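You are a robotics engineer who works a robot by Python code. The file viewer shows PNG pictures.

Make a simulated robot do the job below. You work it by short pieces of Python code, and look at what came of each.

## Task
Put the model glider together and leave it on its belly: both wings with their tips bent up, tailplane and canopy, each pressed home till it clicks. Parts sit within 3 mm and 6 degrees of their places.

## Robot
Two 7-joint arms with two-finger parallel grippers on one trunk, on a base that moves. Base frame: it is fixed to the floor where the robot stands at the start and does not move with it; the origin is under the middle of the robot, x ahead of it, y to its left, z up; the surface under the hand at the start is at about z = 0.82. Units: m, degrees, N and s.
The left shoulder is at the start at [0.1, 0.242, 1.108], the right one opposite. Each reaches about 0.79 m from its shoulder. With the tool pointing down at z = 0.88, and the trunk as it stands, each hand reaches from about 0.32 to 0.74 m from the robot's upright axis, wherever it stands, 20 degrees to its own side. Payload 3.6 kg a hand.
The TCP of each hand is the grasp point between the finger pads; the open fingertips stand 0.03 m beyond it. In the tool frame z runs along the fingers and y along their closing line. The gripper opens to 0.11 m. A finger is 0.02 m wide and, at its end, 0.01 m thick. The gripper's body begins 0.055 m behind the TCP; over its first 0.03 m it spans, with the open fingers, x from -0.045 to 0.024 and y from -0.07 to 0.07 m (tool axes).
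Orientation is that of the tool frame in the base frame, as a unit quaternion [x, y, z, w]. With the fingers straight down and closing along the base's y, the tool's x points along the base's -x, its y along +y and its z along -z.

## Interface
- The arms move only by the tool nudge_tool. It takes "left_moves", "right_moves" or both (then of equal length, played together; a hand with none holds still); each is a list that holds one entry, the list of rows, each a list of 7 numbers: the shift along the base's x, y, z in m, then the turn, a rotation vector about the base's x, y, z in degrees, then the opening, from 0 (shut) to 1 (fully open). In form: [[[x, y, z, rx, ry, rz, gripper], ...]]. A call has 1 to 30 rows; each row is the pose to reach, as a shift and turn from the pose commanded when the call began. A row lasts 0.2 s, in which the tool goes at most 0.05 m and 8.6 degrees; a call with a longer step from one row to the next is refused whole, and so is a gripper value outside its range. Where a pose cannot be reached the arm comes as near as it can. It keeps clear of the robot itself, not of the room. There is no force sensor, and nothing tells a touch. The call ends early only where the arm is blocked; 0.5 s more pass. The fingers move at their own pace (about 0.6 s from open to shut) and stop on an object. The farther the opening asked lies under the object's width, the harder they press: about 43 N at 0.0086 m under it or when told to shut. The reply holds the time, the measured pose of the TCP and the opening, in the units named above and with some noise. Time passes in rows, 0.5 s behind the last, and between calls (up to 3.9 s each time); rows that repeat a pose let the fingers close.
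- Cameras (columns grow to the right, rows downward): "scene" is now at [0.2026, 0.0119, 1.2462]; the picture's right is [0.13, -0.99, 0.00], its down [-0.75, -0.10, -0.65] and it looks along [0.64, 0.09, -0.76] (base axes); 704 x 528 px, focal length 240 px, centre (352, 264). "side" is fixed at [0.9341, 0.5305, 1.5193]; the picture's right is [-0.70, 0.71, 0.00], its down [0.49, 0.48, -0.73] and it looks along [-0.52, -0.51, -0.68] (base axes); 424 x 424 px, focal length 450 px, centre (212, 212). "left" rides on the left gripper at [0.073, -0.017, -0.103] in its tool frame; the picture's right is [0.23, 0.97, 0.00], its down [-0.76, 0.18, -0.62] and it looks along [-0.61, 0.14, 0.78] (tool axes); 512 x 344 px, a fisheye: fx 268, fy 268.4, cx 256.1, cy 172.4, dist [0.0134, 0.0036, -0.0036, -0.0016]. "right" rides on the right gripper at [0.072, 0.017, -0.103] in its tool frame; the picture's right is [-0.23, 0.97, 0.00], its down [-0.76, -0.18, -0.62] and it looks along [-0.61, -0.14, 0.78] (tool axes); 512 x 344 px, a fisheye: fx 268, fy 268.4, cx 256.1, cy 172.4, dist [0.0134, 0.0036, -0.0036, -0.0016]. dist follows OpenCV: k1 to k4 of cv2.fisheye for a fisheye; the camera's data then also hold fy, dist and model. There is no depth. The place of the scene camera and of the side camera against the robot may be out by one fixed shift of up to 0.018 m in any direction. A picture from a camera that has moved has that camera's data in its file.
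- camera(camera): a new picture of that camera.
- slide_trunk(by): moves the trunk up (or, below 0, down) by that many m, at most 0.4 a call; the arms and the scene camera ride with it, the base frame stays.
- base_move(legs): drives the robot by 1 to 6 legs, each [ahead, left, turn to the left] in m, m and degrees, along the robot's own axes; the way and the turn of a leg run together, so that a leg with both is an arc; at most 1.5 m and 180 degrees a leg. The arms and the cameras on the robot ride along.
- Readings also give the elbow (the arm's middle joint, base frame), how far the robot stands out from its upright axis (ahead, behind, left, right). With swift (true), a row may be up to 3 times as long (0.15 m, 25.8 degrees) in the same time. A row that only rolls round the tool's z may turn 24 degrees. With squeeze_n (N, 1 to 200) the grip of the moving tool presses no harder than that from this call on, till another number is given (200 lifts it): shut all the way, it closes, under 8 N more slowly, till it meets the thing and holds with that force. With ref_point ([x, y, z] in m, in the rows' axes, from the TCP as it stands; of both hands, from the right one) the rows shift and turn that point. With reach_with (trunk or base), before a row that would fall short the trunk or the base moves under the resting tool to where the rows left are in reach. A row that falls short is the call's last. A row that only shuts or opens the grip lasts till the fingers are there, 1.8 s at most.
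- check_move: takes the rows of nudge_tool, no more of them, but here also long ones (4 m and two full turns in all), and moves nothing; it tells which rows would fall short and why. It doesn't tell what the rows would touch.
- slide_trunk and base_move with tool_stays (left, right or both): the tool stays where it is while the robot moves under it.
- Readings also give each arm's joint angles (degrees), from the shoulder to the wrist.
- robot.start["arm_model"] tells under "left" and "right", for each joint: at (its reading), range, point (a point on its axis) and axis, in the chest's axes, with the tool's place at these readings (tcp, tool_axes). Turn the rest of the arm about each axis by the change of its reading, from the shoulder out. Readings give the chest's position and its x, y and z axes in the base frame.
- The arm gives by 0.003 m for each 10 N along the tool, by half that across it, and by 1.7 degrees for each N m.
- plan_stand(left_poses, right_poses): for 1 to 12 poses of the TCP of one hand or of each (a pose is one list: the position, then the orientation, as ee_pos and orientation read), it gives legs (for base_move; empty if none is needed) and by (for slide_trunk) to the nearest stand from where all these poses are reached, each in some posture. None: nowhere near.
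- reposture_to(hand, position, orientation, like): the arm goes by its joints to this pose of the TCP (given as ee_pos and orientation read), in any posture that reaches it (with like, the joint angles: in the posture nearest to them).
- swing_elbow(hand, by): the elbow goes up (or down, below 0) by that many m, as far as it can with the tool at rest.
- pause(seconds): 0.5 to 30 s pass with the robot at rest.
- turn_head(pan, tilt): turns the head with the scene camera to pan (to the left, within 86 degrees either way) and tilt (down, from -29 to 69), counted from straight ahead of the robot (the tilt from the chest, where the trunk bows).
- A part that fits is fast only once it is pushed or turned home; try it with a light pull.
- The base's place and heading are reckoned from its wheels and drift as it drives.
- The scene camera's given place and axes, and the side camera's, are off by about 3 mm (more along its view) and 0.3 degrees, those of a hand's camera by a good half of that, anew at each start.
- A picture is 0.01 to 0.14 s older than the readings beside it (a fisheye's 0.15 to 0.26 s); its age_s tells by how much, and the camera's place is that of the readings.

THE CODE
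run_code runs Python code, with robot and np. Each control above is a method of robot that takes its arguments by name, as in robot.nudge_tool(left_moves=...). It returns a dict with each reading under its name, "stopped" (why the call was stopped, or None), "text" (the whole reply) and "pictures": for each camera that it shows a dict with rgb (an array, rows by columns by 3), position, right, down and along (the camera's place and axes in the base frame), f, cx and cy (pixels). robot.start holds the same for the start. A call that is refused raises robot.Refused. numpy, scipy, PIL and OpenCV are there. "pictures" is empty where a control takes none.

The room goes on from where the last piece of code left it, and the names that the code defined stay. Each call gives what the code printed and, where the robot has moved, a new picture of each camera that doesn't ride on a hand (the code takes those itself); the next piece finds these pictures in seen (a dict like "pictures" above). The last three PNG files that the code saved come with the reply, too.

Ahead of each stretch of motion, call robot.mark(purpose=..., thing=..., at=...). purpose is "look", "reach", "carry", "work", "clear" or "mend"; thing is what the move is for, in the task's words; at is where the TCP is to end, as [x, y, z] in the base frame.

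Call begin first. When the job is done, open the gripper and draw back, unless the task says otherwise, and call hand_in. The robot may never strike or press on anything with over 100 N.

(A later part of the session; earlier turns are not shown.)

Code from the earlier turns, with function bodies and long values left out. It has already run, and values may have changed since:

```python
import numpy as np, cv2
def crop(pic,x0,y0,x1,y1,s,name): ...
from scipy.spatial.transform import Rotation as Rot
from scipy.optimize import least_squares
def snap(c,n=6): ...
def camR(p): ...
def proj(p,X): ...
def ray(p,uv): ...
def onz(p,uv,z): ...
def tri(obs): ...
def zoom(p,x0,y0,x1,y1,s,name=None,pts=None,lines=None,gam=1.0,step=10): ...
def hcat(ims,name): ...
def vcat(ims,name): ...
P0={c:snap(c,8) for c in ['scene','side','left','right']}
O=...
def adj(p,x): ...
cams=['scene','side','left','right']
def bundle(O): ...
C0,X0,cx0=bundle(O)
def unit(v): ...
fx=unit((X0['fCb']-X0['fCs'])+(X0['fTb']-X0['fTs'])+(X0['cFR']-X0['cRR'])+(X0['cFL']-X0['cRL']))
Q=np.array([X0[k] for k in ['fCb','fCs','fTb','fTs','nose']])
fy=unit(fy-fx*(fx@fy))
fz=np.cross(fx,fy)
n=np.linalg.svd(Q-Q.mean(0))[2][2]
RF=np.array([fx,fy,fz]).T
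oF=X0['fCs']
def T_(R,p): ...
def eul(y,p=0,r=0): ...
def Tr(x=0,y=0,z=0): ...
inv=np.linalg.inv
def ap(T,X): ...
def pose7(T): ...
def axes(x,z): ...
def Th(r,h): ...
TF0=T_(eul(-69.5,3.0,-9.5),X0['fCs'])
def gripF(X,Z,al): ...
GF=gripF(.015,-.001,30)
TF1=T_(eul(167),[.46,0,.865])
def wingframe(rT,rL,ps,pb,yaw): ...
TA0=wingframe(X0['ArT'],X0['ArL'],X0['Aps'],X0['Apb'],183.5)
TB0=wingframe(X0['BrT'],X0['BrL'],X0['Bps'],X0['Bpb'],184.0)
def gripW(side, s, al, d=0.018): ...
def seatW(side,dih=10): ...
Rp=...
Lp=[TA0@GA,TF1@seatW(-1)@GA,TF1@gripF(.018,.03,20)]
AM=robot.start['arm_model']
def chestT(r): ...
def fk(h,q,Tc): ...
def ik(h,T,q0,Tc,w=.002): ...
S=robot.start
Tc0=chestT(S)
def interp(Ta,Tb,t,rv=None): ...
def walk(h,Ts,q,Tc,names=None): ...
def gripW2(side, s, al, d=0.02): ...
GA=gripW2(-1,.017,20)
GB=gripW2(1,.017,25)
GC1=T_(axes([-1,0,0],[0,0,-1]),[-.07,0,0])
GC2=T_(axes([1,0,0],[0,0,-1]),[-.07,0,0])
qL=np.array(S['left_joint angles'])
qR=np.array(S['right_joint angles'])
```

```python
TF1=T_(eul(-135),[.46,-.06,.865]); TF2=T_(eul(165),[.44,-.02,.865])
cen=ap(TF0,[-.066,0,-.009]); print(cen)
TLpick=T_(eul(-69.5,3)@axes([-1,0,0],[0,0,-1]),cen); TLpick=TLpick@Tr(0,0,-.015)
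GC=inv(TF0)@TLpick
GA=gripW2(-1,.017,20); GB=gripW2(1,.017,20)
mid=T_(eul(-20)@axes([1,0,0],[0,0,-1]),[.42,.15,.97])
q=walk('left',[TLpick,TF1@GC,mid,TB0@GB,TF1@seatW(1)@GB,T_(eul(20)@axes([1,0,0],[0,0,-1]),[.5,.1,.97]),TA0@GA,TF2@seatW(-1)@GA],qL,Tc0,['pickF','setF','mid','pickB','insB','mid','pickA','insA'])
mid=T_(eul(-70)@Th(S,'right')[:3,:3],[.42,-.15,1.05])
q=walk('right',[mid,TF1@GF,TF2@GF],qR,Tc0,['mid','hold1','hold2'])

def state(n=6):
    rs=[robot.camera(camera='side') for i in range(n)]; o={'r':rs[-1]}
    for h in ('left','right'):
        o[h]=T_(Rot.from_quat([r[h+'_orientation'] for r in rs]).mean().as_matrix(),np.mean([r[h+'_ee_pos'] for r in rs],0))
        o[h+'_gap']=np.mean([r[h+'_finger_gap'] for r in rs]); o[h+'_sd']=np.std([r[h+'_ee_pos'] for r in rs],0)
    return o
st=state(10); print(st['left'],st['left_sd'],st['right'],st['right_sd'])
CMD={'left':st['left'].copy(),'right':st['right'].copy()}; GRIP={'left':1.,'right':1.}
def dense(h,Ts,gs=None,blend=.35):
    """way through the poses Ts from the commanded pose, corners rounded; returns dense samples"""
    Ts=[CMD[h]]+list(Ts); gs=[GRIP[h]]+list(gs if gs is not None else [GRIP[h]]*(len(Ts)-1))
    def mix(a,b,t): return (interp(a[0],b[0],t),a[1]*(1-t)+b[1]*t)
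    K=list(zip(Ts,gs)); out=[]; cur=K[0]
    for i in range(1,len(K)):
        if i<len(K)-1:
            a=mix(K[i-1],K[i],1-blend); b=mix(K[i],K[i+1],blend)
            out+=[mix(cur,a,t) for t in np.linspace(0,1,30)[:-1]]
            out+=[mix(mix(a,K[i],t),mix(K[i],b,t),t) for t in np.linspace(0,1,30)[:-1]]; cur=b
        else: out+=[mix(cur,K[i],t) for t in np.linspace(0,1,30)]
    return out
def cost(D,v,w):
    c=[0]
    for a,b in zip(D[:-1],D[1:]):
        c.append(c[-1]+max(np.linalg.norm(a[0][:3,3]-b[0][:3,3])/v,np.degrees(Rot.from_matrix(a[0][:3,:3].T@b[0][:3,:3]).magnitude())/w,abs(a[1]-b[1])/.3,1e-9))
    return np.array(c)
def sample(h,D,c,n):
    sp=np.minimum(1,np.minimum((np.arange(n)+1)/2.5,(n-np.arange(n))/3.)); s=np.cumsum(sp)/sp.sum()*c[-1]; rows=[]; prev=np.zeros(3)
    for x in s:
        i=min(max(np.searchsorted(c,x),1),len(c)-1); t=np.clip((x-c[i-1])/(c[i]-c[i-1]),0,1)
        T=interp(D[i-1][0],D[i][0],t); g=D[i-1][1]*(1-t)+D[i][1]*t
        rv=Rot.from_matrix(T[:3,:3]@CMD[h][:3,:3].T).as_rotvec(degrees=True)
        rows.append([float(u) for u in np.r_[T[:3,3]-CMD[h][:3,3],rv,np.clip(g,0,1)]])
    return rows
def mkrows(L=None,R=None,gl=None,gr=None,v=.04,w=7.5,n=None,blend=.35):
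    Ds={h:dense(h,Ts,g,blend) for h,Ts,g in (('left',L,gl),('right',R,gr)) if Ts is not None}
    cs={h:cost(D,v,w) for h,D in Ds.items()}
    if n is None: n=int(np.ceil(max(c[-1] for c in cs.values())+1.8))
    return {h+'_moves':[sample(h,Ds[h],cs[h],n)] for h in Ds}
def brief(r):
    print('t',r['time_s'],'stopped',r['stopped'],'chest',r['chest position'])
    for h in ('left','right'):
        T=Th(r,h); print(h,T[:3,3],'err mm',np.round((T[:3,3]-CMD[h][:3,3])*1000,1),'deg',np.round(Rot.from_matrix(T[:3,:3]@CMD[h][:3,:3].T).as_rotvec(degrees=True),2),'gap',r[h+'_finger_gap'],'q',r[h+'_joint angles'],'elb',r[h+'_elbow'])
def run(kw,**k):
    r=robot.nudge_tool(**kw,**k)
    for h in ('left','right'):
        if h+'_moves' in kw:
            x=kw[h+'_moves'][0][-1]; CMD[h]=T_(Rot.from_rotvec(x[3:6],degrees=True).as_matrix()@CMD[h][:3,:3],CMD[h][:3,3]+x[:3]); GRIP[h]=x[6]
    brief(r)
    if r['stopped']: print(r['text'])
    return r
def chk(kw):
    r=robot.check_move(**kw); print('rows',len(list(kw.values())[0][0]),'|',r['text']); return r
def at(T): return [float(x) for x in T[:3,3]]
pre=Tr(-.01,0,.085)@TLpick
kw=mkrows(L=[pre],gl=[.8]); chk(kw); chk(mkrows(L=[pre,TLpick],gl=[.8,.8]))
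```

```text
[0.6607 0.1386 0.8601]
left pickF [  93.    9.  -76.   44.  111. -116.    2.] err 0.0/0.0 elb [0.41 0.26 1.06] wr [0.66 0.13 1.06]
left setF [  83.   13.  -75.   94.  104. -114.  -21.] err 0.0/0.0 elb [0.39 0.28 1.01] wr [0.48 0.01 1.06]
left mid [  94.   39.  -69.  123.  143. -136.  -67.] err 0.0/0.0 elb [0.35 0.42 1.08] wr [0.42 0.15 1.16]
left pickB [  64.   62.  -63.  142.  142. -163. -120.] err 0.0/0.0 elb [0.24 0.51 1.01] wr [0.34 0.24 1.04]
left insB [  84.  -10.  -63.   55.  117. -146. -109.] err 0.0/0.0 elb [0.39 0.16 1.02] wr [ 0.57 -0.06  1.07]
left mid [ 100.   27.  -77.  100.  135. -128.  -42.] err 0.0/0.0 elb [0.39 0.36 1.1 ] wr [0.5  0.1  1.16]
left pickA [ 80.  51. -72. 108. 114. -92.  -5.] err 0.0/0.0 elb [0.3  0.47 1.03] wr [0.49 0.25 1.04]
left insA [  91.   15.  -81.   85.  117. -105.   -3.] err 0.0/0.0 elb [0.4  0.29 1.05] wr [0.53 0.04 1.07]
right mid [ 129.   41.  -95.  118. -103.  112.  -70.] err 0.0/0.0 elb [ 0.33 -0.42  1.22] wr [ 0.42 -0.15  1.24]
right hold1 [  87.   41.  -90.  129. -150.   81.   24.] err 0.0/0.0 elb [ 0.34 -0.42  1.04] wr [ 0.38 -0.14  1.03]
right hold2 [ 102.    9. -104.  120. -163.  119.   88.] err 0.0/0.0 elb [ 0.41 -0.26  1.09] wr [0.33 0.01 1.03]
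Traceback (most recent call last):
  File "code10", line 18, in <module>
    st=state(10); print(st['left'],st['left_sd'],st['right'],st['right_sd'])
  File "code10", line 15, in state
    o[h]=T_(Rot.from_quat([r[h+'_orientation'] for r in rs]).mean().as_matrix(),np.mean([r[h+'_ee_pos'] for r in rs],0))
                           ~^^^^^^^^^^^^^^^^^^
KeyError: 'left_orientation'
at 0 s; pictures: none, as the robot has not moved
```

```python
r=robot.camera(camera='left'); print(r.keys(), r['text'])
def camT(p): return T_(camR(p),p['position'])
for h in ('left','right'):
    ps=[robot.camera(camera=h)['pictures'][h] for i in range(10)]
    print(h,np.std([p['position'] for p in ps],0),np.std([p['along'] for p in ps],0))
    print(inv(Th(S,h))@camT(P0[h]))
def scan(h,T,Tc,q0,n=12):
    out=[]
    for dz in np.linspace(-.15,.3,n):
        lo,hi=np.array(AM[h]['range']).T
        def res(q):
            F,p=fk(h,q,Tc); return np.r_[(F[:3,3]-T[:3,3])*1000,np.degrees(Rot.from_matrix(F[:3,:3]@T[:3,:3].T).as_rotvec())*2,(p[3][2]-1.1-dz)*10]
        s=least_squares(res,np.clip(q0,lo+1.01,hi-1.01),bounds=(lo+1,hi-1)); print(np.round(s.x),'err %.1f'%np.linalg.norm(s.fun[:6]),np.round(fk(h,s.x,Tc)[1][3],2))
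scan('left',TB0@GB,Tc0,np.array([64,62,-63,142,142,-163,-120.]),7)
print(); scan('left',TB0@gripW2(1,.017,10),Tc0,np.array([64,62,-63,142,142,-163,-120.]),7)
print(); scan('left',TF1@seatW(1)@GB,Tc0,np.array([84,-10,-63,55,117,-146,-109.]),7)
```

```text
dict_keys(['stopped', 'text', 'taken', 'pictures']) taken
left [0. 0. 0.] [0. 0. 0.]
[[ 0.2298 -0.7615 -0.606   0.0715]
 [ 0.9732  0.1793  0.1438 -0.0181]
 [-0.0008 -0.6228  0.7824 -0.1036]
 [ 0.      0.      0.      1.    ]]
right [0. 0. 0.] [0. 0. 0.]
[[-0.229  -0.7624 -0.6053  0.0725]
 [ 0.9734 -0.1792 -0.1425  0.018 ]
 [ 0.0002 -0.6218  0.7832 -0.1039]
 [ 0.      0.      0.      1.    ]]
[  64.   62.  -63.  142.  142. -163. -120.] err 0.0 [0.24 0.51 1.01]
[  69.   63.  -69.  142.  135. -154. -127.] err 0.0 [0.24 0.51 1.03]
[ 103.   64. -106.  142.  119. -124. -144.] err 0.0 [0.26 0.51 1.1 ]
[ 129.   56. -136.  142.  111. -101. -152.] err 0.0 [0.28 0.49 1.17]
[ 138.   50. -146.  142.  108.  -90. -155.] err 0.0 [0.29 0.47 1.21]
[ 138.   50. -146.  142.  108.  -90. -155.] err 0.0 [0.29 0.47 1.21]
[ 138.   50. -146.  142.  108.  -90. -155.] err 0.0 [0.29 0.47 1.21]

[  39.   61.  -32.  142.  141. -163. -131.] err 0.0 [0.19 0.51 0.97]
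[  57.   69.  -53.  142.  123. -136. -149.] err 0.0 [0.2  0.53 1.02]
[ 102.   73. -103.  142.  113. -112. -159.] err 0.0 [0.22 0.53 1.1 ]
[ 137.   64. -143.  142.  107.  -90. -166.] err 0.0 [0.24 0.51 1.17]
[ 140.   62. -146.  142.  106.  -87. -166.] err 0.0 [0.24 0.51 1.19]
[ 140.   62. -146.  142.  106.  -87. -166.] err 0.0 [0.24 0.51 1.19]
[ 140.   62. -146.  142.  106.  -87. -166.] err 0.0 [0.24 0.51 1.19]

[  78.  -14.  -49.   55.  115. -163. -100.] err 0.0 [0.38 0.14 1.  ]
[  85.  -10.  -65.   55.  118. -144. -110.] err 0.0 [0.39 0.16 1.03]
[ 102.   -7.  -99.   55.  134. -113. -127.] err 0.0 [0.4  0.17 1.1 ]
[ 119.  -16. -135.   55.  163.  -88. -147.] err 0.0 [0.39 0.14 1.17]
[ 119.  -16. -135.   55.  163.  -88. -147.] err 0.0 [0.39 0.14 1.17]
[ 119.  -16. -135.   55.  163.  -88. -147.] err 0.0 [0.39 0.14 1.17]
[ 119.  -16. -135.   55.  163.  -88. -147.] err 0.1 [0.39 0.14 1.17]
at 0 s; pictures: none, as the robot has not moved
```

```python
MNT={'left':T_(camR(P0['left']),[0,0,0]),'right':None}
for h,p in (('left',[.0727,-.0172,-.103]),('right',[.0724,.0172,-.103])):
    MNT[h]=T_(Th(S,h)[:3,:3].T@camR(P0[h]),p)
def toolT(p,h): return camT(p)@inv(MNT[h])
CMD={h:toolT(P0[h],h) for h in ('left','right')}; GRIP={'left':1.,'right':1.}
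LOG=[]
def dense(h,Ts,gs=None,blend=.35):
    Ts=[CMD[h]]+list(Ts); gs=[GRIP[h]]+list(gs if gs is not None else [GRIP[h]]*(len(Ts)-1))
    def mix(a,b,t): return (interp(a[0],b[0],t),a[1]*(1-t)+b[1]*t)
    K=list(zip(Ts,gs)); out=[]; cur=K[0]
    for i in range(1,len(K)):
        if i<len(K)-1:
            bl=blend[i-1] if isinstance(blend,(list,tuple)) else (blend,blend)
            a=mix(K[i-1],K[i],1-bl[0]); b=mix(K[i],K[i+1],bl[1])
            out+=[mix(cur,a,t) for t in np.linspace(0,1,30)[:-1]]
            out+=[mix(mix(a,K[i],t),mix(K[i],b,t),t) for t in np.linspace(0,1,30)[:-1]]; cur=b
        else: out+=[mix(cur,K[i],t) for t in np.linspace(0,1,30)]
    return out
def cost(D,v,w):
    c=[0]
    for a,b in zip(D[:-1],D[1:]):
        c.append(c[-1]+max(np.linalg.norm(a[0][:3,3]-b[0][:3,3])/v,np.degrees(Rot.from_matrix(a[0][:3,:3].T@b[0][:3,:3]).magnitude())/w,abs(a[1]-b[1])/.3,1e-9))
    return np.array(c)
def sample(h,D,c,n):
    sp=np.minimum(1,np.minimum((np.arange(n)+1)/2.,(n-np.arange(n))/3.)); s=np.cumsum(sp)/sp.sum()*c[-1]; rows=[]
    for x in s:
        i=min(max(np.searchsorted(c,x),1),len(c)-1); t=np.clip((x-c[i-1])/(c[i]-c[i-1]),0,1)
        T=interp(D[i-1][0],D[i][0],t); g=D[i-1][1]*(1-t)+D[i][1]*t
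        rv=Rot.from_matrix(T[:3,:3]@CMD[h][:3,:3].T).as_rotvec(degrees=True)
        rows.append([float(u) for u in np.r_[T[:3,3]-CMD[h][:3,3],rv,np.clip(g,0,1)]])
    return rows
def mkrows(L=None,R=None,gl=None,gr=None,v=.04,w=7.5,n=None,blend=.35):
    Ds={h:dense(h,Ts,g,blend) for h,Ts,g in (('left',L,gl),('right',R,gr)) if Ts is not None}
    cs={h:cost(D,v,w) for h,D in Ds.items()}
    if n is None: n=int(np.ceil(max(c[-1] for c in cs.values())+1.5))
    return {h+'_moves':[sample(h,Ds[h],cs[h],n)] for h in Ds}
def brief(r):
    print('t',r['time_s'],'stopped',r['stopped'],'chest',r['chest position'],'base',r['robot x, y, heading'])
    for h in ('left','right'):
        T=Th(r,h); print(h,T[:3,3],'err mm',np.round((T[:3,3]-CMD[h][:3,3])*1000,1),'deg',np.round(Rot.from_matrix(T[:3,:3]@CMD[h][:3,:3].T).as_rotvec(degrees=True),2),'gap',r[h+'_finger_gap'],'q',r[h+'_joint angles'],'elb',r[h+'_elbow'])
def run(kw,**k):
    global last
    r=robot.nudge_tool(**kw,**k); last=r
    for h in ('left','right'):
        if h+'_moves' in kw:
            x=kw[h+'_moves'][0][-1]; CMD[h]=T_(Rot.from_rotvec(x[3:6],degrees=True).as_matrix()@CMD[h][:3,:3],CMD[h][:3,3]+x[:3]); GRIP[h]=x[6]
    brief(r); LOG.append((r,{h:CMD[h].copy() for h in CMD}))
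    if r['stopped']: print(r['text'])
    return r
def chk(kw):
    r=robot.check_move(**kw); print('rows',len(list(kw.values())[0][0]),'|',r['text']); return r
def at(T): return [float(x) for x in T[:3,3]]
pre=Tr(-.005,0,.075)@TLpick
chk(mkrows(L=[pre,TLpick],gl=[.8,.8]))
kw=mkrows(L=[pre],gl=[.8]); c=chk(kw); print({k:v for k,v in c.items() if k not in('text','pictures')})
```

```text
rows 13 | every row is in reach
rows 11 | every row is in reach
{'stopped': None, 'every row is in reach': ''}
at 0 s; pictures: scene, side
```

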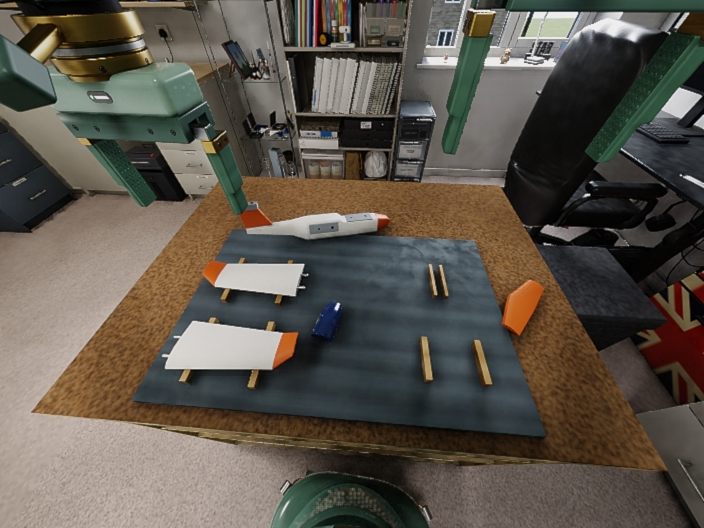

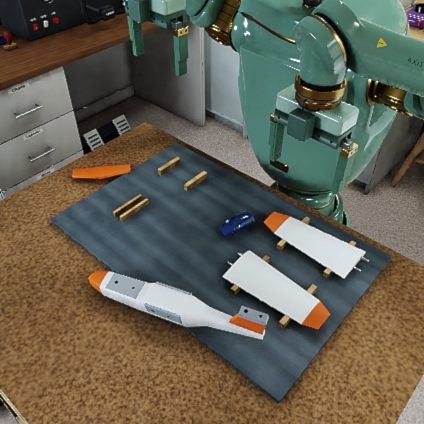

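```python
robot.mark(purpose='reach',thing='fuselage',at=at(TLpick))
r=run(kw)
V={}
def look(tag,cs=('left',),n=4):
    for c in cs: V[tag+c[0:2]]=snap(c,n)
    return [V[tag+c[0:2]] for c in cs]
p,=look('f1')
print(toolT(p,'left')[:3,3]-CMD['left'][:3,3],p['age_s'])
zoom(p,0,0,512,260,3,'a.png',pts=[X0[k] for k in X0],step=20)
```

```text
t 3.5 stopped None chest [0.0795, 0.0001, 1.1121] base [-0.0036, -0.0003, -0.1]
left [0.6546 0.1397 0.9491] err mm [-1.4  1.9 -1. ] deg [-0.19 -0.08 -0.04] gap 0.088 q [97.4, 11.0, -68.5, 49.6, 118.6, -131.3, 13.8] elb [0.4132, 0.275, 1.0889]
right [ 0.4383 -0.1043  1.1792] err mm [ 0.2 -0.9 -1. ] deg [0.   0.11 0.  ] gap 0.11 q [145.3, 27.1, -96.4, 94.8, -94.6, 124.4, -154.4] elb [0.3152, -0.3625, 1.3018]
[-0.0012  0.0011 -0.0001] 0.194
at 4 s; pictures: scene, side, a.png
```

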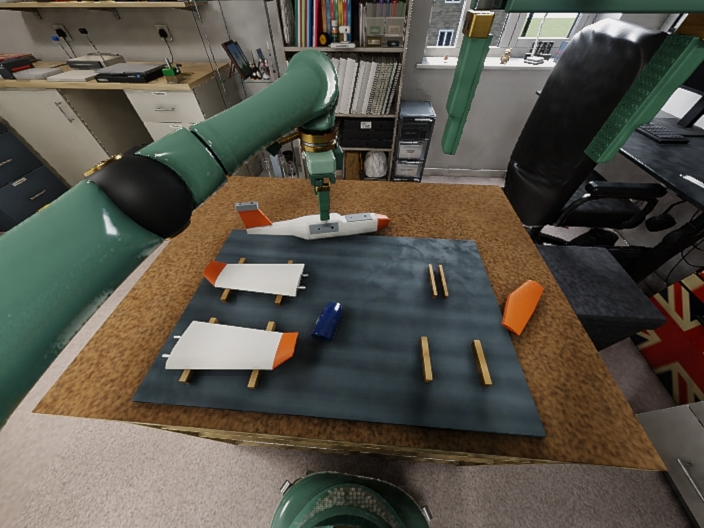

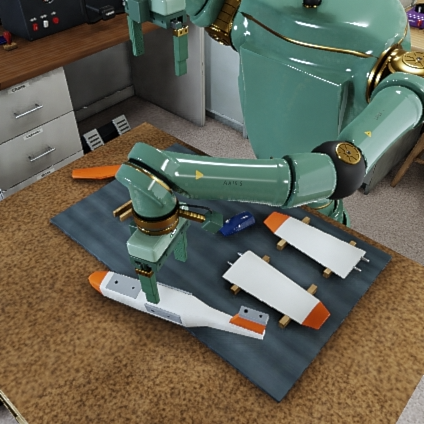

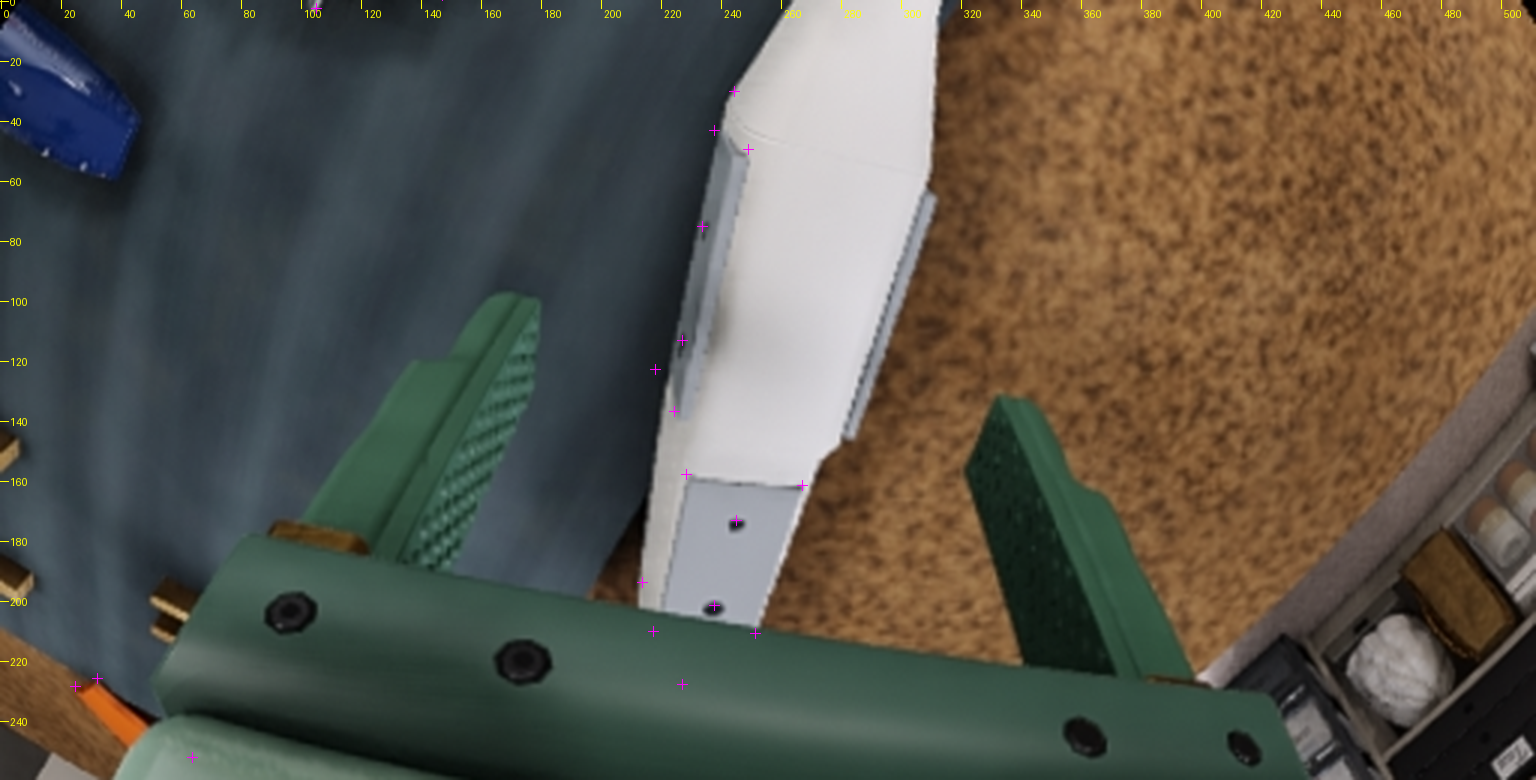

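```python
zoom(p,200,30,325,215,7,'a.png',gam=1.3)
print(np.round(proj(p,ap(toolT(p,'left'),[[.01,-.044,.03],[-.01,-.044,.03],[.01,.044,.03],[-.01,.044,.03]])),1))
hcat([zoom(p,140,85,195,140,10),zoom(p,310,120,365,175,10)],'b.png')
```

```text
[[181.3  98.8]
 [178.3 129.9]
 [333.4 131. ]
 [321.3 158.1]]
at 4 s; pictures: a.png, b.png
```

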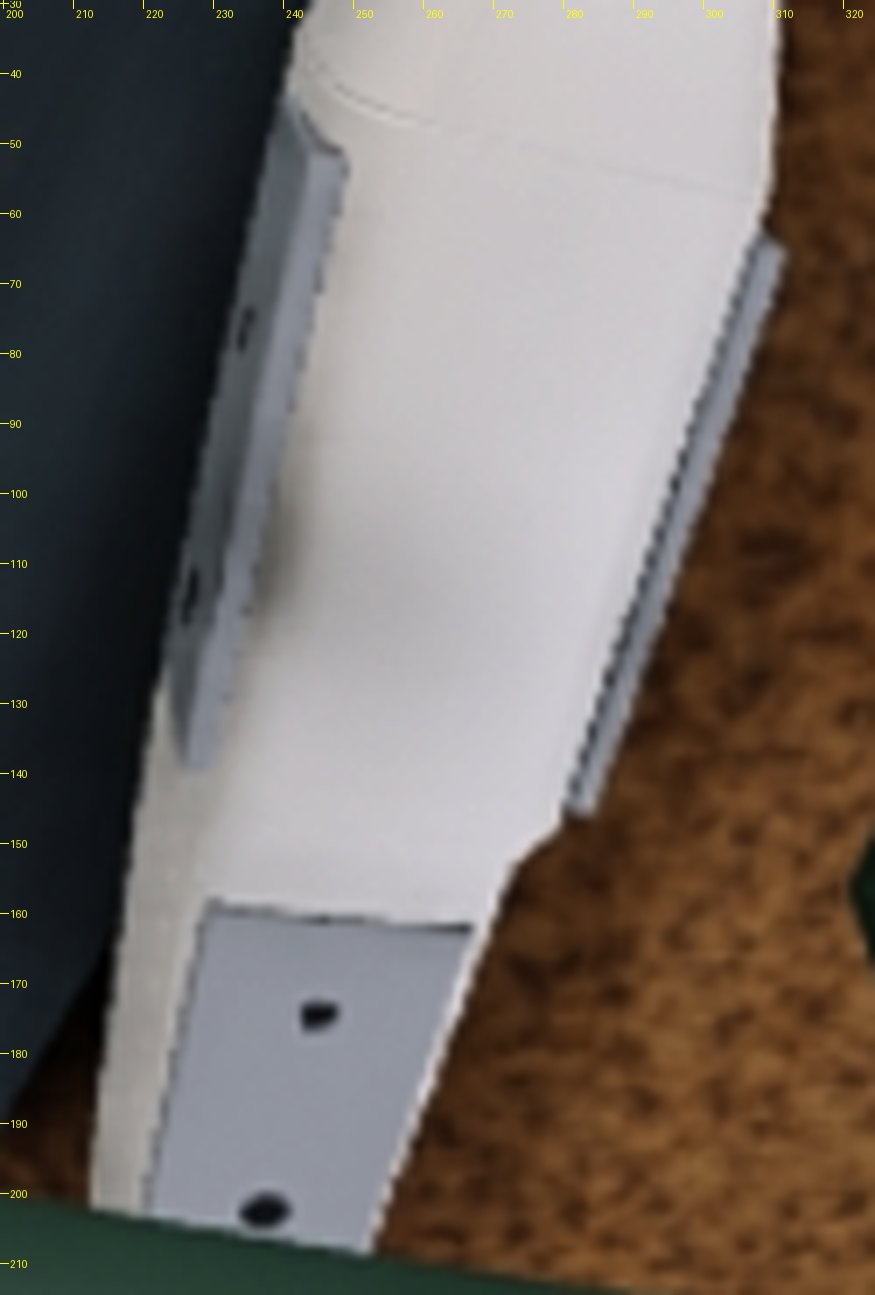

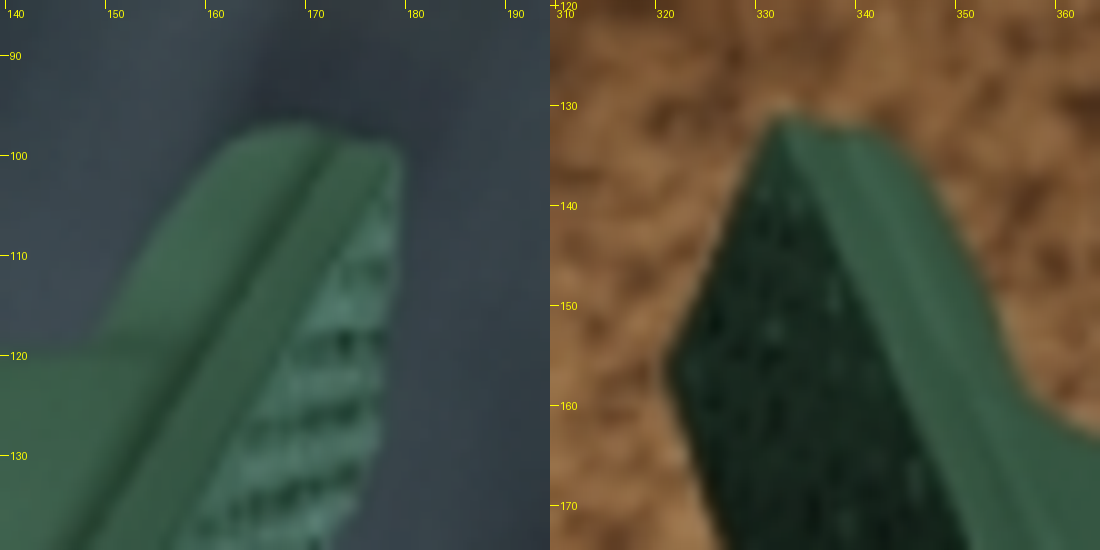

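```python
def grip(h,g,n=1,**k):
    return run({h+'_moves':[[[0,0,0,0,0,0,g]]*n]},**k)
TLpick=Tr(.0005,-.001,0)@TLpick
r=run(mkrows(L=[TLpick],gl=[.68],v=.025))
p2,=look('f2')
r=grip('left',0,squeeze_n=30)
p3,=look('f3')
vcat([zoom(p2,100,0,420,230,3,step=20),zoom(p3,100,0,420,230,3,step=20)],'a.png')
```

```text
t 5.3 stopped None chest [0.0795, 0.0001, 1.1121] base [-0.0036, -0.0003, -0.1]
left [0.661  0.1365 0.8742] err mm [-0.5 -0.3 -0.9] deg [-0.05  0.11 -0.04] gap 0.0745 q [90.6, 8.4, -68.1, 44.5, 106.4, -120.2, 4.1] elb [0.4076, 0.2619, 1.0526]
right [ 0.4383 -0.1042  1.1792] err mm [ 0.2 -0.8 -1. ] deg [0.   0.11 0.  ] gap 0.11 q [145.3, 27.1, -96.4, 94.8, -94.6, 124.4, -154.4] elb [0.3152, -0.3625, 1.3018]
t 6.9 stopped None chest [0.0795, 0.0001, 1.1121] base [-0.0036, -0.0003, -0.1]
left [0.662  0.1382 0.8751] err mm [0.5 1.4 0. ] deg [-0.05  0.11 -0.04] gap 0.0512 q [90.6, 8.4, -68.0, 44.5, 106.5, -120.4, 4.1] elb [0.4076, 0.2619, 1.0526]
right [ 0.4383 -0.1042  1.1792] err mm [ 0.2 -0.8 -1. ] deg [0.   0.11 0.  ] gap 0.11 q [145.3, 27.1, -96.4, 94.8, -94.6, 124.4, -154.4] elb [0.3152, -0.3625, 1.3018]
at 7 s; pictures: scene, side, a.png
```

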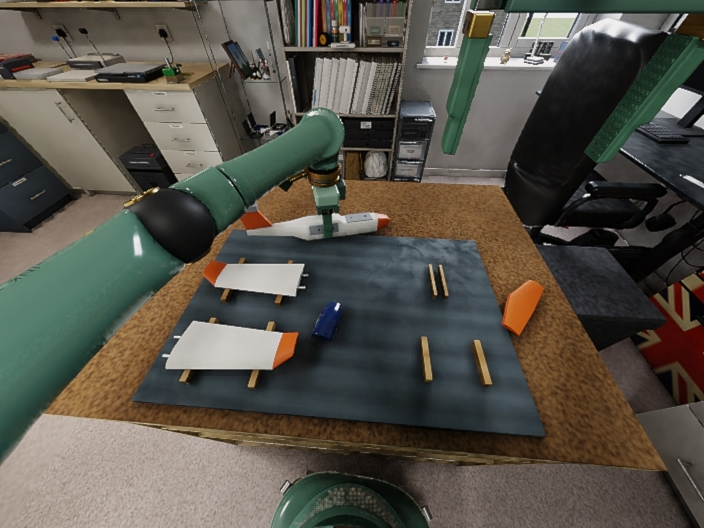

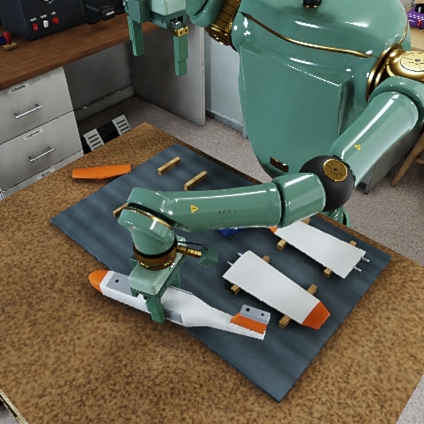

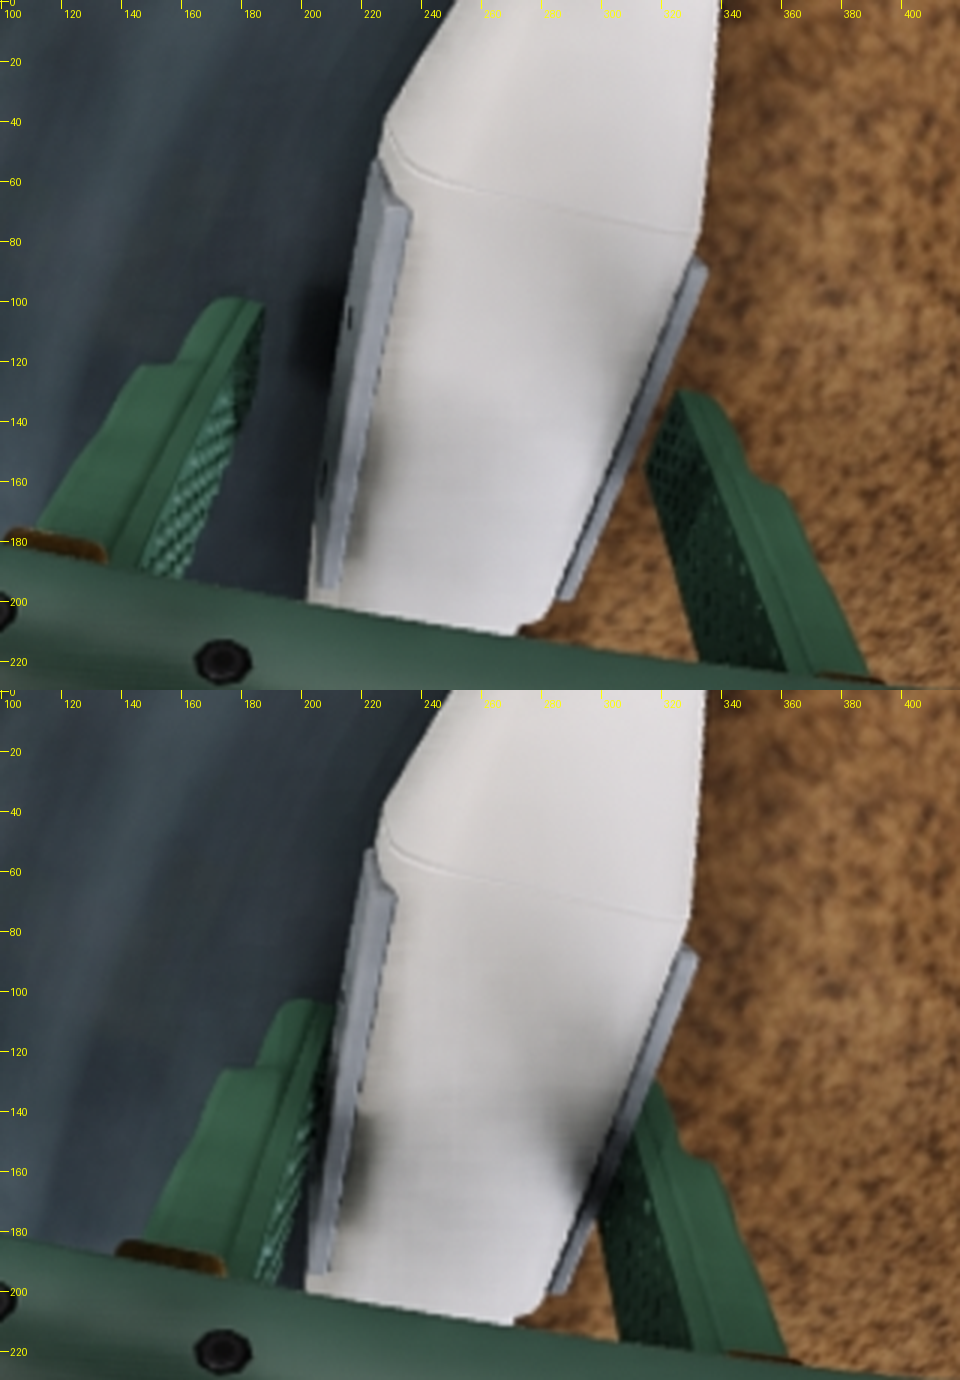

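```python
def blob(p,uv,r=3.0,dark=True):
    g=p['rgb'].astype(float).mean(2); uv=np.array(uv,float)
    yy,xx=np.mgrid[:g.shape[0],:g.shape[1]]
    for i in range(5):
        d=np.hypot(xx-uv[0],yy-uv[1]); m=d<=r; ring=(d>r)&(d<=r+1.2); bg=np.median(g[ring])
        w=np.clip((bg-g if dark else g-bg),0,None)*m; w=np.clip(w-.15*w.max(),0,None)
        uv=np.array([(w*xx).sum(),(w*yy).sum()])/w.sum()
    return uv
def cal(p,c): return adj(p,cx0[cams.index(c)]) if c in('scene','side') else p
ps,pd=look('f3',('scene','side'),6)
vcat([zoom(ps,230,190,400,250,8),zoom(pd,80,255,280,350,7)],'a.png')
hcat([zoom(p2,195,40,245,205,6,gam=1.3),zoom(p2,275,75,345,210,6,gam=1.3),zoom(p3,195,40,245,205,6,gam=1.3),zoom(p3,275,75,345,210,6,gam=1.3)],'b.png')
for c,pp,ks in (('scene',ps,['fCb','fCs','fTb','fRb','fRs']),('side',pd,['fCb','fTb','fTs'])):
    for k in ks: print(c,k,blob(P0[c],O[k][c],2.5),blob(pp,O[k][c],3))
```

```text
scene fCb [364.8712 215.3958] [364.7168 215.5439]
scene fCs [350.609 217.   ] [350.7492 216.8567]
scene fTb [251.3481 202.3537] [251.1914 201.6546]
scene fRb [331.95   227.0833] [331.365  228.9836]
scene fRs [318.5273 228.5371] [318.5689 229.5275]
side fCb [115.9033 281.7521] [116.5526 280.6173]
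side fTb [245.5033 310.6351] [247.3946 309.2649]
side fTs [260.2421 315.7474] [262.0125 314.2222]
at 7 s; pictures: a.png, b.png
```

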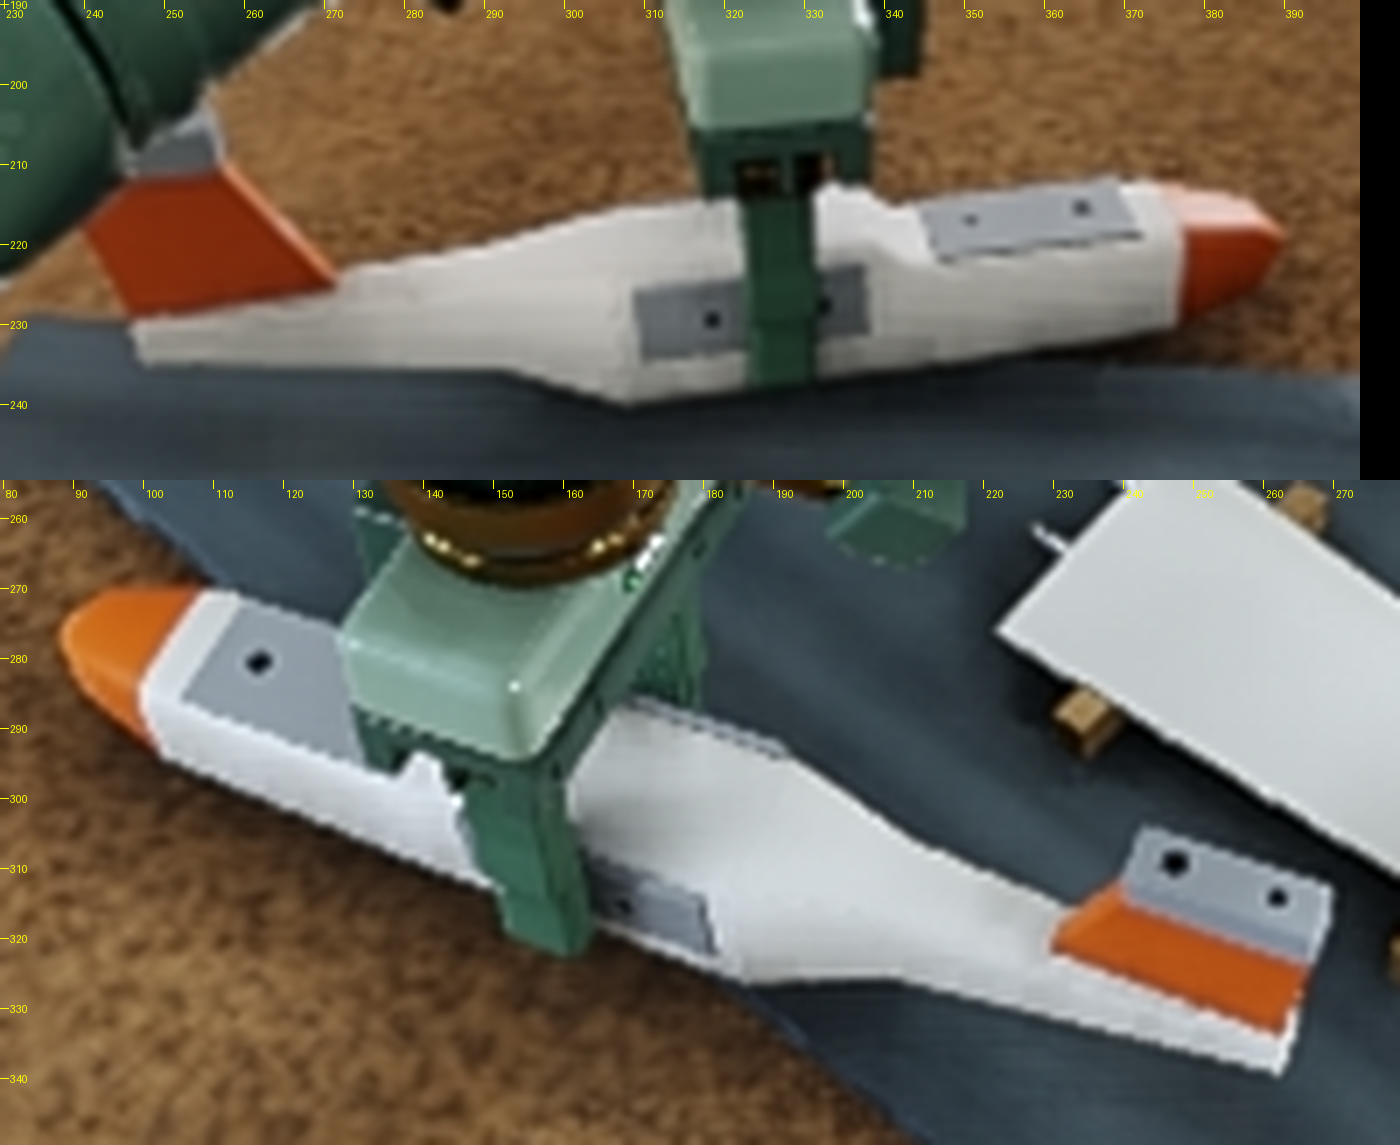

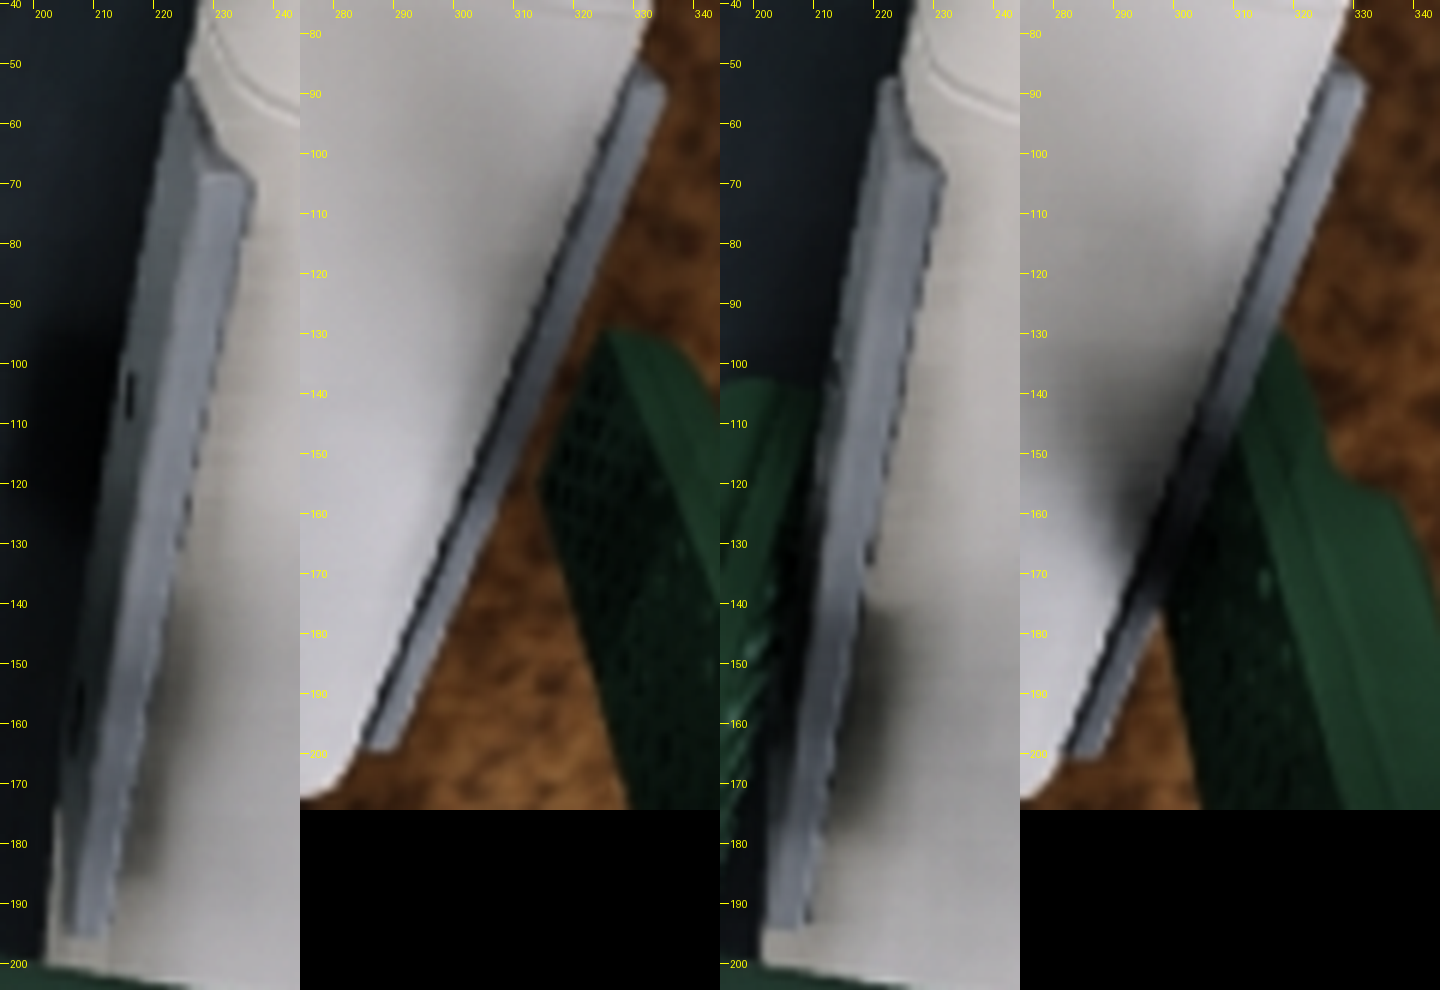

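```python
for c in cams: V['0'+c[:2]]=P0[c]
CAMOF=lambda v:{'sc':'scene','si':'side','le':'left','ri':'right'}[v[-2:]]
# ---- general fit: cameras' fixed errors, shape parameters, poses, free points
PAR=dict(cB=.0364,wXs=-.0837,wXb=-.0517,wW=.025,wZ=-.009,dih=.12,pXr=-.106,pXf=-.038,pU=.011,pD=.010,tXb=-.2202,tXs=-.244,tZ=.06,cXr=-.014,cXf=.051,cW=.0175,tXf=-.21,tXr=-.254,tW=.007,
         gS=.016,gL=.015,rLx=.037,rTx=-.049,rLz=-.0004,rTz=-.003,bLx=.0255,bTx=-.0375,bS=.171,bLz=-.002,bTz=-.004,tLx=.005,tTx=-.035,tS=.201,tLz=.009,tTz=.007)
def fpt(P,k):
    if k=='fCs': return [0,0,0]
    if k=='fCb': return [P['cB'],0,0]
    if k in('fTb','fTs'): return [P['tX'+k[2]],0,P['tZ']]
    s=1 if (k[1] if k[0] in 'fp' else k[2])=='L' else -1
    if k[0]=='f': return [P['wX'+k[2]],s*P['wW'],P['wZ']]
    if k[0]=='p':
        h=P['pU'] if k[3]=='t' else -P['pD']; return [P['pX'+k[2].lower()],s*(P['wW']-h*np.sin(P['dih'])),P['wZ']+h*np.cos(P['dih'])]
    if k[0]=='c': return [P['cX'+k[1].lower()],s*P['cW'],0]
    if k[0]=='t': return [P['tX'+k[1].lower()],s*P['tW'],P['tZ']]
def wpt(P,k,s):
    if k=='ps': return [-P['gS'],-s*P['gL'],0]
    if k=='pb': return [P['gS'],-s*P['gL'],0]
    if k=='qs': return [-P['gS'],0,0]
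    if k=='qb': return [P['gS'],0,0]
    return [P[k+'x'],s*{'r':0,'b':P['bS'],'t':P['tS']}[k[0]],P[k+'z']]
MODEL={'F':fpt,'A':lambda P,k:wpt(P,k,-1),'B':lambda P,k:wpt(P,k,1)}
POSE={'F0':TF0.copy(),'F1':TF0.copy(),'A0':TA0.copy(),'B0':TB0.copy()}; FREE={}; OBS=[]; PRI={}
CERR={'scene':cx0[0].copy(),'side':cx0[1].copy(),'left':np.zeros(6),'right':np.zeros(6)}
def cv(v,E=None):
    E=E or CERR; p=V[v] if isinstance(v,str) else v[0]; c=CAMOF(v) if isinstance(v,str) else v[1]; e=E[c]
    if c in('scene','side'): return adj(p,e)
    R=camR(p); return adj(p,np.r_[R@e[:3],R@e[3:]])
def ob(v,pose,d,s=.4):
    for k,uv in d.items(): OBS.append((v,pose,k,np.array(uv,float),s))
def dT(x): return T_(Rot.from_rotvec(x[3:]).as_matrix(),x[:3])
HELD={}  # pose name -> hand: the pose is then counted in that hand's tool frame
TOOL={}  # (view tag, hand) -> tool pose
def world(v,pose,k,P,PS,FR):
    if pose is None: return FR[k]
    if pose in('left','right'): return ap(TOOL[(v[:-2],pose)],k)
    X=ap(PS[pose],MODEL[pose[0]](P,k))
    if pose in HELD: X=ap(TOOL[(v[:-2],HELD[pose])],X)
    return X
def fit(poses=None,pars=None,camfit=True,show=1.2,obs=None):
    obs=obs or [o for o in OBS if poses is None or o[1] in poses]
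    poses=sorted({o[1] for o in obs}-{None,'left','right'}); fr=sorted({o[2] for o in obs if o[1] is None}); pars=list(PAR) if pars is None else pars
    nc=24 if camfit else 0
    sp={'scene':.01,'side':.01,'left':.0015,'right':.0015}; sr={'scene':.3,'side':.3,'left':.18,'right':.18}
    def unpack(x):
        E={c:x[6*i:6*i+6] for i,c in enumerate(cams)} if camfit else CERR; i=nc
        P=dict(PAR); P.update(zip(pars,x[i:i+len(pars)])); i+=len(pars)
        PS=dict(POSE)
        for n in poses: PS[n]=POSE[n]@dT(x[i:i+6]); i+=6
        FR=dict(FREE)
        for n in fr: FR[n]=x[i:i+3]; i+=3
        return E,P,PS,FR
    byv={}
    for o in obs: byv.setdefault(o[0],[]).append(o)
    def res(x,detail=False):
        E,P,PS,FR=unpack(x); r=[]; det=[]
        for v,os_ in byv.items():
            e=proj(cv(v,E),[world(v,o[1],o[2],P,PS,FR) for o in os_])-np.array([o[3] for o in os_])
            r.append((e/np.array([o[4] for o in os_])[:,None]).ravel()); det+=list(zip(os_,e))
        if detail: return det
        if camfit:
            for c in cams: r+=[E[c][:3]/sp[c],E[c][3:]/np.radians(sr[c])]
        r.append(np.array([(P[k]-PAR[k])/(.02 if k!='dih' else .3) for k in pars]))
        for n in poses:
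            r.append(x[nc+len(pars)+6*poses.index(n):][:6]/np.array([.05]*3+[.5]*3))
            if n in PRI: r.append(np.array(PRI[n](PS[n],P,PS)))
        return np.concatenate(r)
    x0=np.r_[np.concatenate([CERR[c] for c in cams]) if camfit else [],[PAR[k] for k in pars],np.zeros(6*len(poses)),np.concatenate([FREE[n] for n in fr]) if fr else []]
    s=least_squares(res,x0,loss='soft_l1',x_scale=.001,max_nfev=40)
    det=res(s.x,True); E,P,PS,FR=unpack(s.x)
    cov=np.linalg.pinv(s.jac.T@s.jac); sd=np.sqrt(np.diag(cov))
    CERR.update({c:np.array(E[c]) for c in cams}); PAR.update(P); POSE.update(PS); FREE.update(FR)
    print('rms px %.2f'%np.sqrt(np.mean([e**2 for o,e in det])))
    for o,e in det:
        if np.hypot(*e)>show: print('  off',o[0],o[1],o[2],np.round(e,1))
    if camfit:
        for c in cams: print(c,np.round(E[c][:3]*1000,1),np.round(np.degrees(E[c][3:]),2))
    if pars: print({k:'%.1f±%.1f'%((np.degrees(P[k]),np.degrees(sd[nc+i])) if k=='dih' else (P[k]*1000,sd[nc+i]*1000)) for i,k in enumerate(pars)})
    for j,n in enumerate(poses):
        u=sd[nc+len(pars)+6*j:][:6]; print(n,pstr(POSE[n]),'sd',np.round(u[:3]*1000,1),np.round(np.degrees(u[3:]),1))
def pstr(T): return '%s ypr %s'%(np.round(T[:3,3]*1000,1),np.round(Rot.from_matrix(T[:3,:3]).as_euler('ZYX',degrees=True),2))
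for k,d in O.items():
    for c,uv in d.items():
        v='0'+c[:2]
        if k[0]=='f': ob(v,'F0',{k:blob(P0[c],uv,2.5 if c=='scene' else 3.2)},.25)
        elif k[0] in 'pc' or k in('tFR','tRR','tFL'): ob(v,'F0',{k:uv},.6)
        elif k[0] in 'AB': ob(v,k[0]+'0',{k[1:]:uv},.5)
        else: FREE[k]=X0[k]; ob(v,None,{k:uv},.6)
ob('0si','F0',{'fLb':(152.4,310.4),'fLs':(167.9,315.9)},.3)
ob('0si','F0',{'pLFt':(143.8,303.5),'pLRt':(179.1,315.6),'pLRb':(181.2,323.4),'pRFt':(156.2,281.1),'pRRt':(191.6,292.8)},.6)
ob('f1le','F0',{'fRs':(234.8,76.6),'fRb':(226.8,114.8),'fCs':blob(p,(245.1,174.5),4.5),'fCb':(237.4,202.4)},.3)
ob('f1le','F0',{'pRRt':(243.8,50.6),'pRRb':(240,42.6),'pRFt':(226.2,139.5),'pRFb':(223.4,129),'pLRt':(311.9,65.2),'pLFt':(284.2,146.4),'cRR':(229,158.4),'cRL':(267.4,162)},.6)
ob('f2le','F0',{'pRRb':(223.8,52.5),'pRRt':(227.8,68.2),'pRFt':(207.2,195.7),'pRFb':(204.8,174.2),'fRs':(216.2,105.5),'fRb':(207.5,159.2),'pLRt':(335.7,89.2),'pLFt':(290,199.8)},.5)
ob('f3le','F1',{'pRRb':(221.5,52.5),'pRRt':(223.7,67),'pRFt':(202.3,194.5),'pLRt':(332.3,88.7),'pLFt':(288,200.8)},.5)
ob('f3sc','F1',{'fCb':(364.72,215.54),'fCs':(350.75,216.86),'fRs':(318.57,229.53)},.25)
ob('f3si','F1',{'fCb':(116.55,280.62),'fTb':(247.39,309.26),'fTs':(262.01,314.22)},.25)
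TOOL[('f1','left')]=toolT(p,'left')
ob('f1le','left',{(.01,-.044,.03):(179.7,98.5),(.01,.044,.03):(332.3,130.5),(-.01,.044,.03):(320.8,156.5)},1.2)
import time; t=time.time(); fit(); print(time.time()-t)
print({k:np.round(ap(inv(POSE['F0']),FREE[k])*1000,1) for k in ['belR','nsR','nose','tailB']},{k:FREE[k] for k in FREE if k[0] in 'mT'})
```

```text
Traceback (most recent call last):
  File "code17", line 70, in fit
    s=least_squares(res,x0,loss='soft_l1',x_scale=.001,max_nfev=40)
  File "code17", line 59, in res
    e=proj(cv(v,E),[world(v,o[1],o[2],P,PS,FR) for o in os_])-np.array([o[3] for o in os_])
                    ~~~~~^^^^^^^^^^^^^^^^^^^^^
  File "code17", line 38, in world
    X=ap(PS[pose],MODEL[pose[0]](P,k))
                  ~~~~~~~~~~~~~~^^^^^
  File "code17", line 12, in fpt
    if k[0]=='f': return [P['wX'+k[2]],s*P['wW'],P['wZ']]
                          ~^^^^^^^^^^^
KeyError: 'wXn'
at 7 s; pictures: none, as the robot has not moved
```

```python
OBS=[o for o in OBS if not(isinstance(o[2],str) and o[2].startswith('fin'))]
t=time.time(); fit(); print(time.time()-t)
print({k:np.round(ap(inv(POSE['F0']),FREE[k])*1000,1) for k in ['belR','nsR','nose','tailB']},{k:FREE[k] for k in FREE if k[0] in 'mT'})
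```

```text
rms px 0.53
  off 0sc B0 tL [-0.1 -1.2]
  off 0le F0 pRRt [-1.3 -0.7]
  off 0ri F0 fTs [1.2 2.5]
  off 0ri F0 tFR [1.  0.7]
  off 0si F0 pLRt [-0.2  1.3]
  off f1le F0 pRRb [-0.7  1.2]
  off f1le F0 pRFb [-0.6 -4.2]
  off f1le left (-0.01, 0.044, 0.03) [-0.4  1.3]
  off f2le F0 pRFt [-1.2  0.8]
  off f2le F0 pRFb [-0.6 -4.5]
  off f3le F1 pRRt [-0.2 -1.3]
scene [11.  -2.2 -3.7] [ 0.18  0.04 -0.19]
side [ 9.8 -0.5 -3.1] [-0.17 -0.   -0.04]
left [1.4 0.6 0.1] [ 0.2  -0.29  0.09]
right [-0.9  1.1 -0.7] [-0.26 -0.1  -0.23]
{'cB': '36.0±0.4', 'wXs': '-84.1±0.5', 'wXb': '-52.2±0.5', 'wW': '24.5±0.2', 'wZ': '-8.1±0.6', 'dih': '1.4±0.7', 'pXr': '-106.9±0.5', 'pXf': '-37.2±0.5', 'pU': '12.7±0.6', 'pD': '9.7±0.8', 'tXb': '-221.6±0.7', 'tXs': '-245.3±0.8', 'tZ': '60.8±1.5', 'cXr': '-15.2±0.6', 'cXf': '50.7±0.8', 'cW': '17.1±0.3', 'tXf': '-211.2±0.8', 'tXr': '-255.0±0.9', 'tW': '7.2±0.6', 'gS': '16.2±0.3', 'gL': '15.6±0.5', 'rLx': '36.7±0.6', 'rTx': '-49.4±0.6', 'rLz': '-2.1±1.7', 'rTz': '-3.0±1.9', 'bLx': '24.9±1.2', 'bTx': '-38.1±1.2', 'bS': '171.8±0.6', 'bLz': '-2.9±9.2', 'bTz': '-3.9±9.2', 'tLx': '4.1±1.4', 'tTx': '-35.7±1.4', 'tS': '201.8±0.8', 'tLz': '9.2±10.6', 'tTz': '8.0±10.6'}
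A0 [493.2 157.2 845.6] ypr [-176.77   -0.99    0.04] sd [0.6 0.5 1.6] [2.8 1.9 0.3]
B0 [332.3 325.9 845.6] ypr [-176.51   -1.36    0.03] sd [0.8 0.9 1.8] [2.8 1.9 0.4]
F0 [686.7  75.4 864.4] ypr [-69.74   2.77  -9.94] sd [0.7 0.5 1.1] [0.4 0.3 0.2]
F1 [685.6  75.1 866. ] ypr [-69.59   2.06  -7.6 ] sd [0.7 0.6 1.2] [0.5 0.4 0.2]
14.28516435623169
{'belR': array([-113.5,  -20. ,  -37.1]), 'nsR': array([ 63.5, -18.4, -36.2]), 'nose': array([105.6,   2.7, -21.9]), 'tailB': array([-248.4,   -7.6,   -9. ])} {'TfT': array([ 0.5495, -0.3487,  0.8289]), 'TfL': array([ 0.5681, -0.3229,  0.8315]), 'Tap': array([ 0.5216, -0.2669,  0.8307]), 'TnL': array([ 0.454 , -0.238 ,  0.8303]), 'TnT': array([ 0.4351, -0.2638,  0.8299]), 'mNL': array([0.251 , 0.3627, 0.8235]), 'mNR': array([ 0.285 , -0.2557,  0.827 ]), 'mFR': array([ 0.6827, -0.235 ,  0.8274]), 'mFL': array([0.6482, 0.3833, 0.8252])}
at 7 s; pictures: none, as the robot has not moved
```

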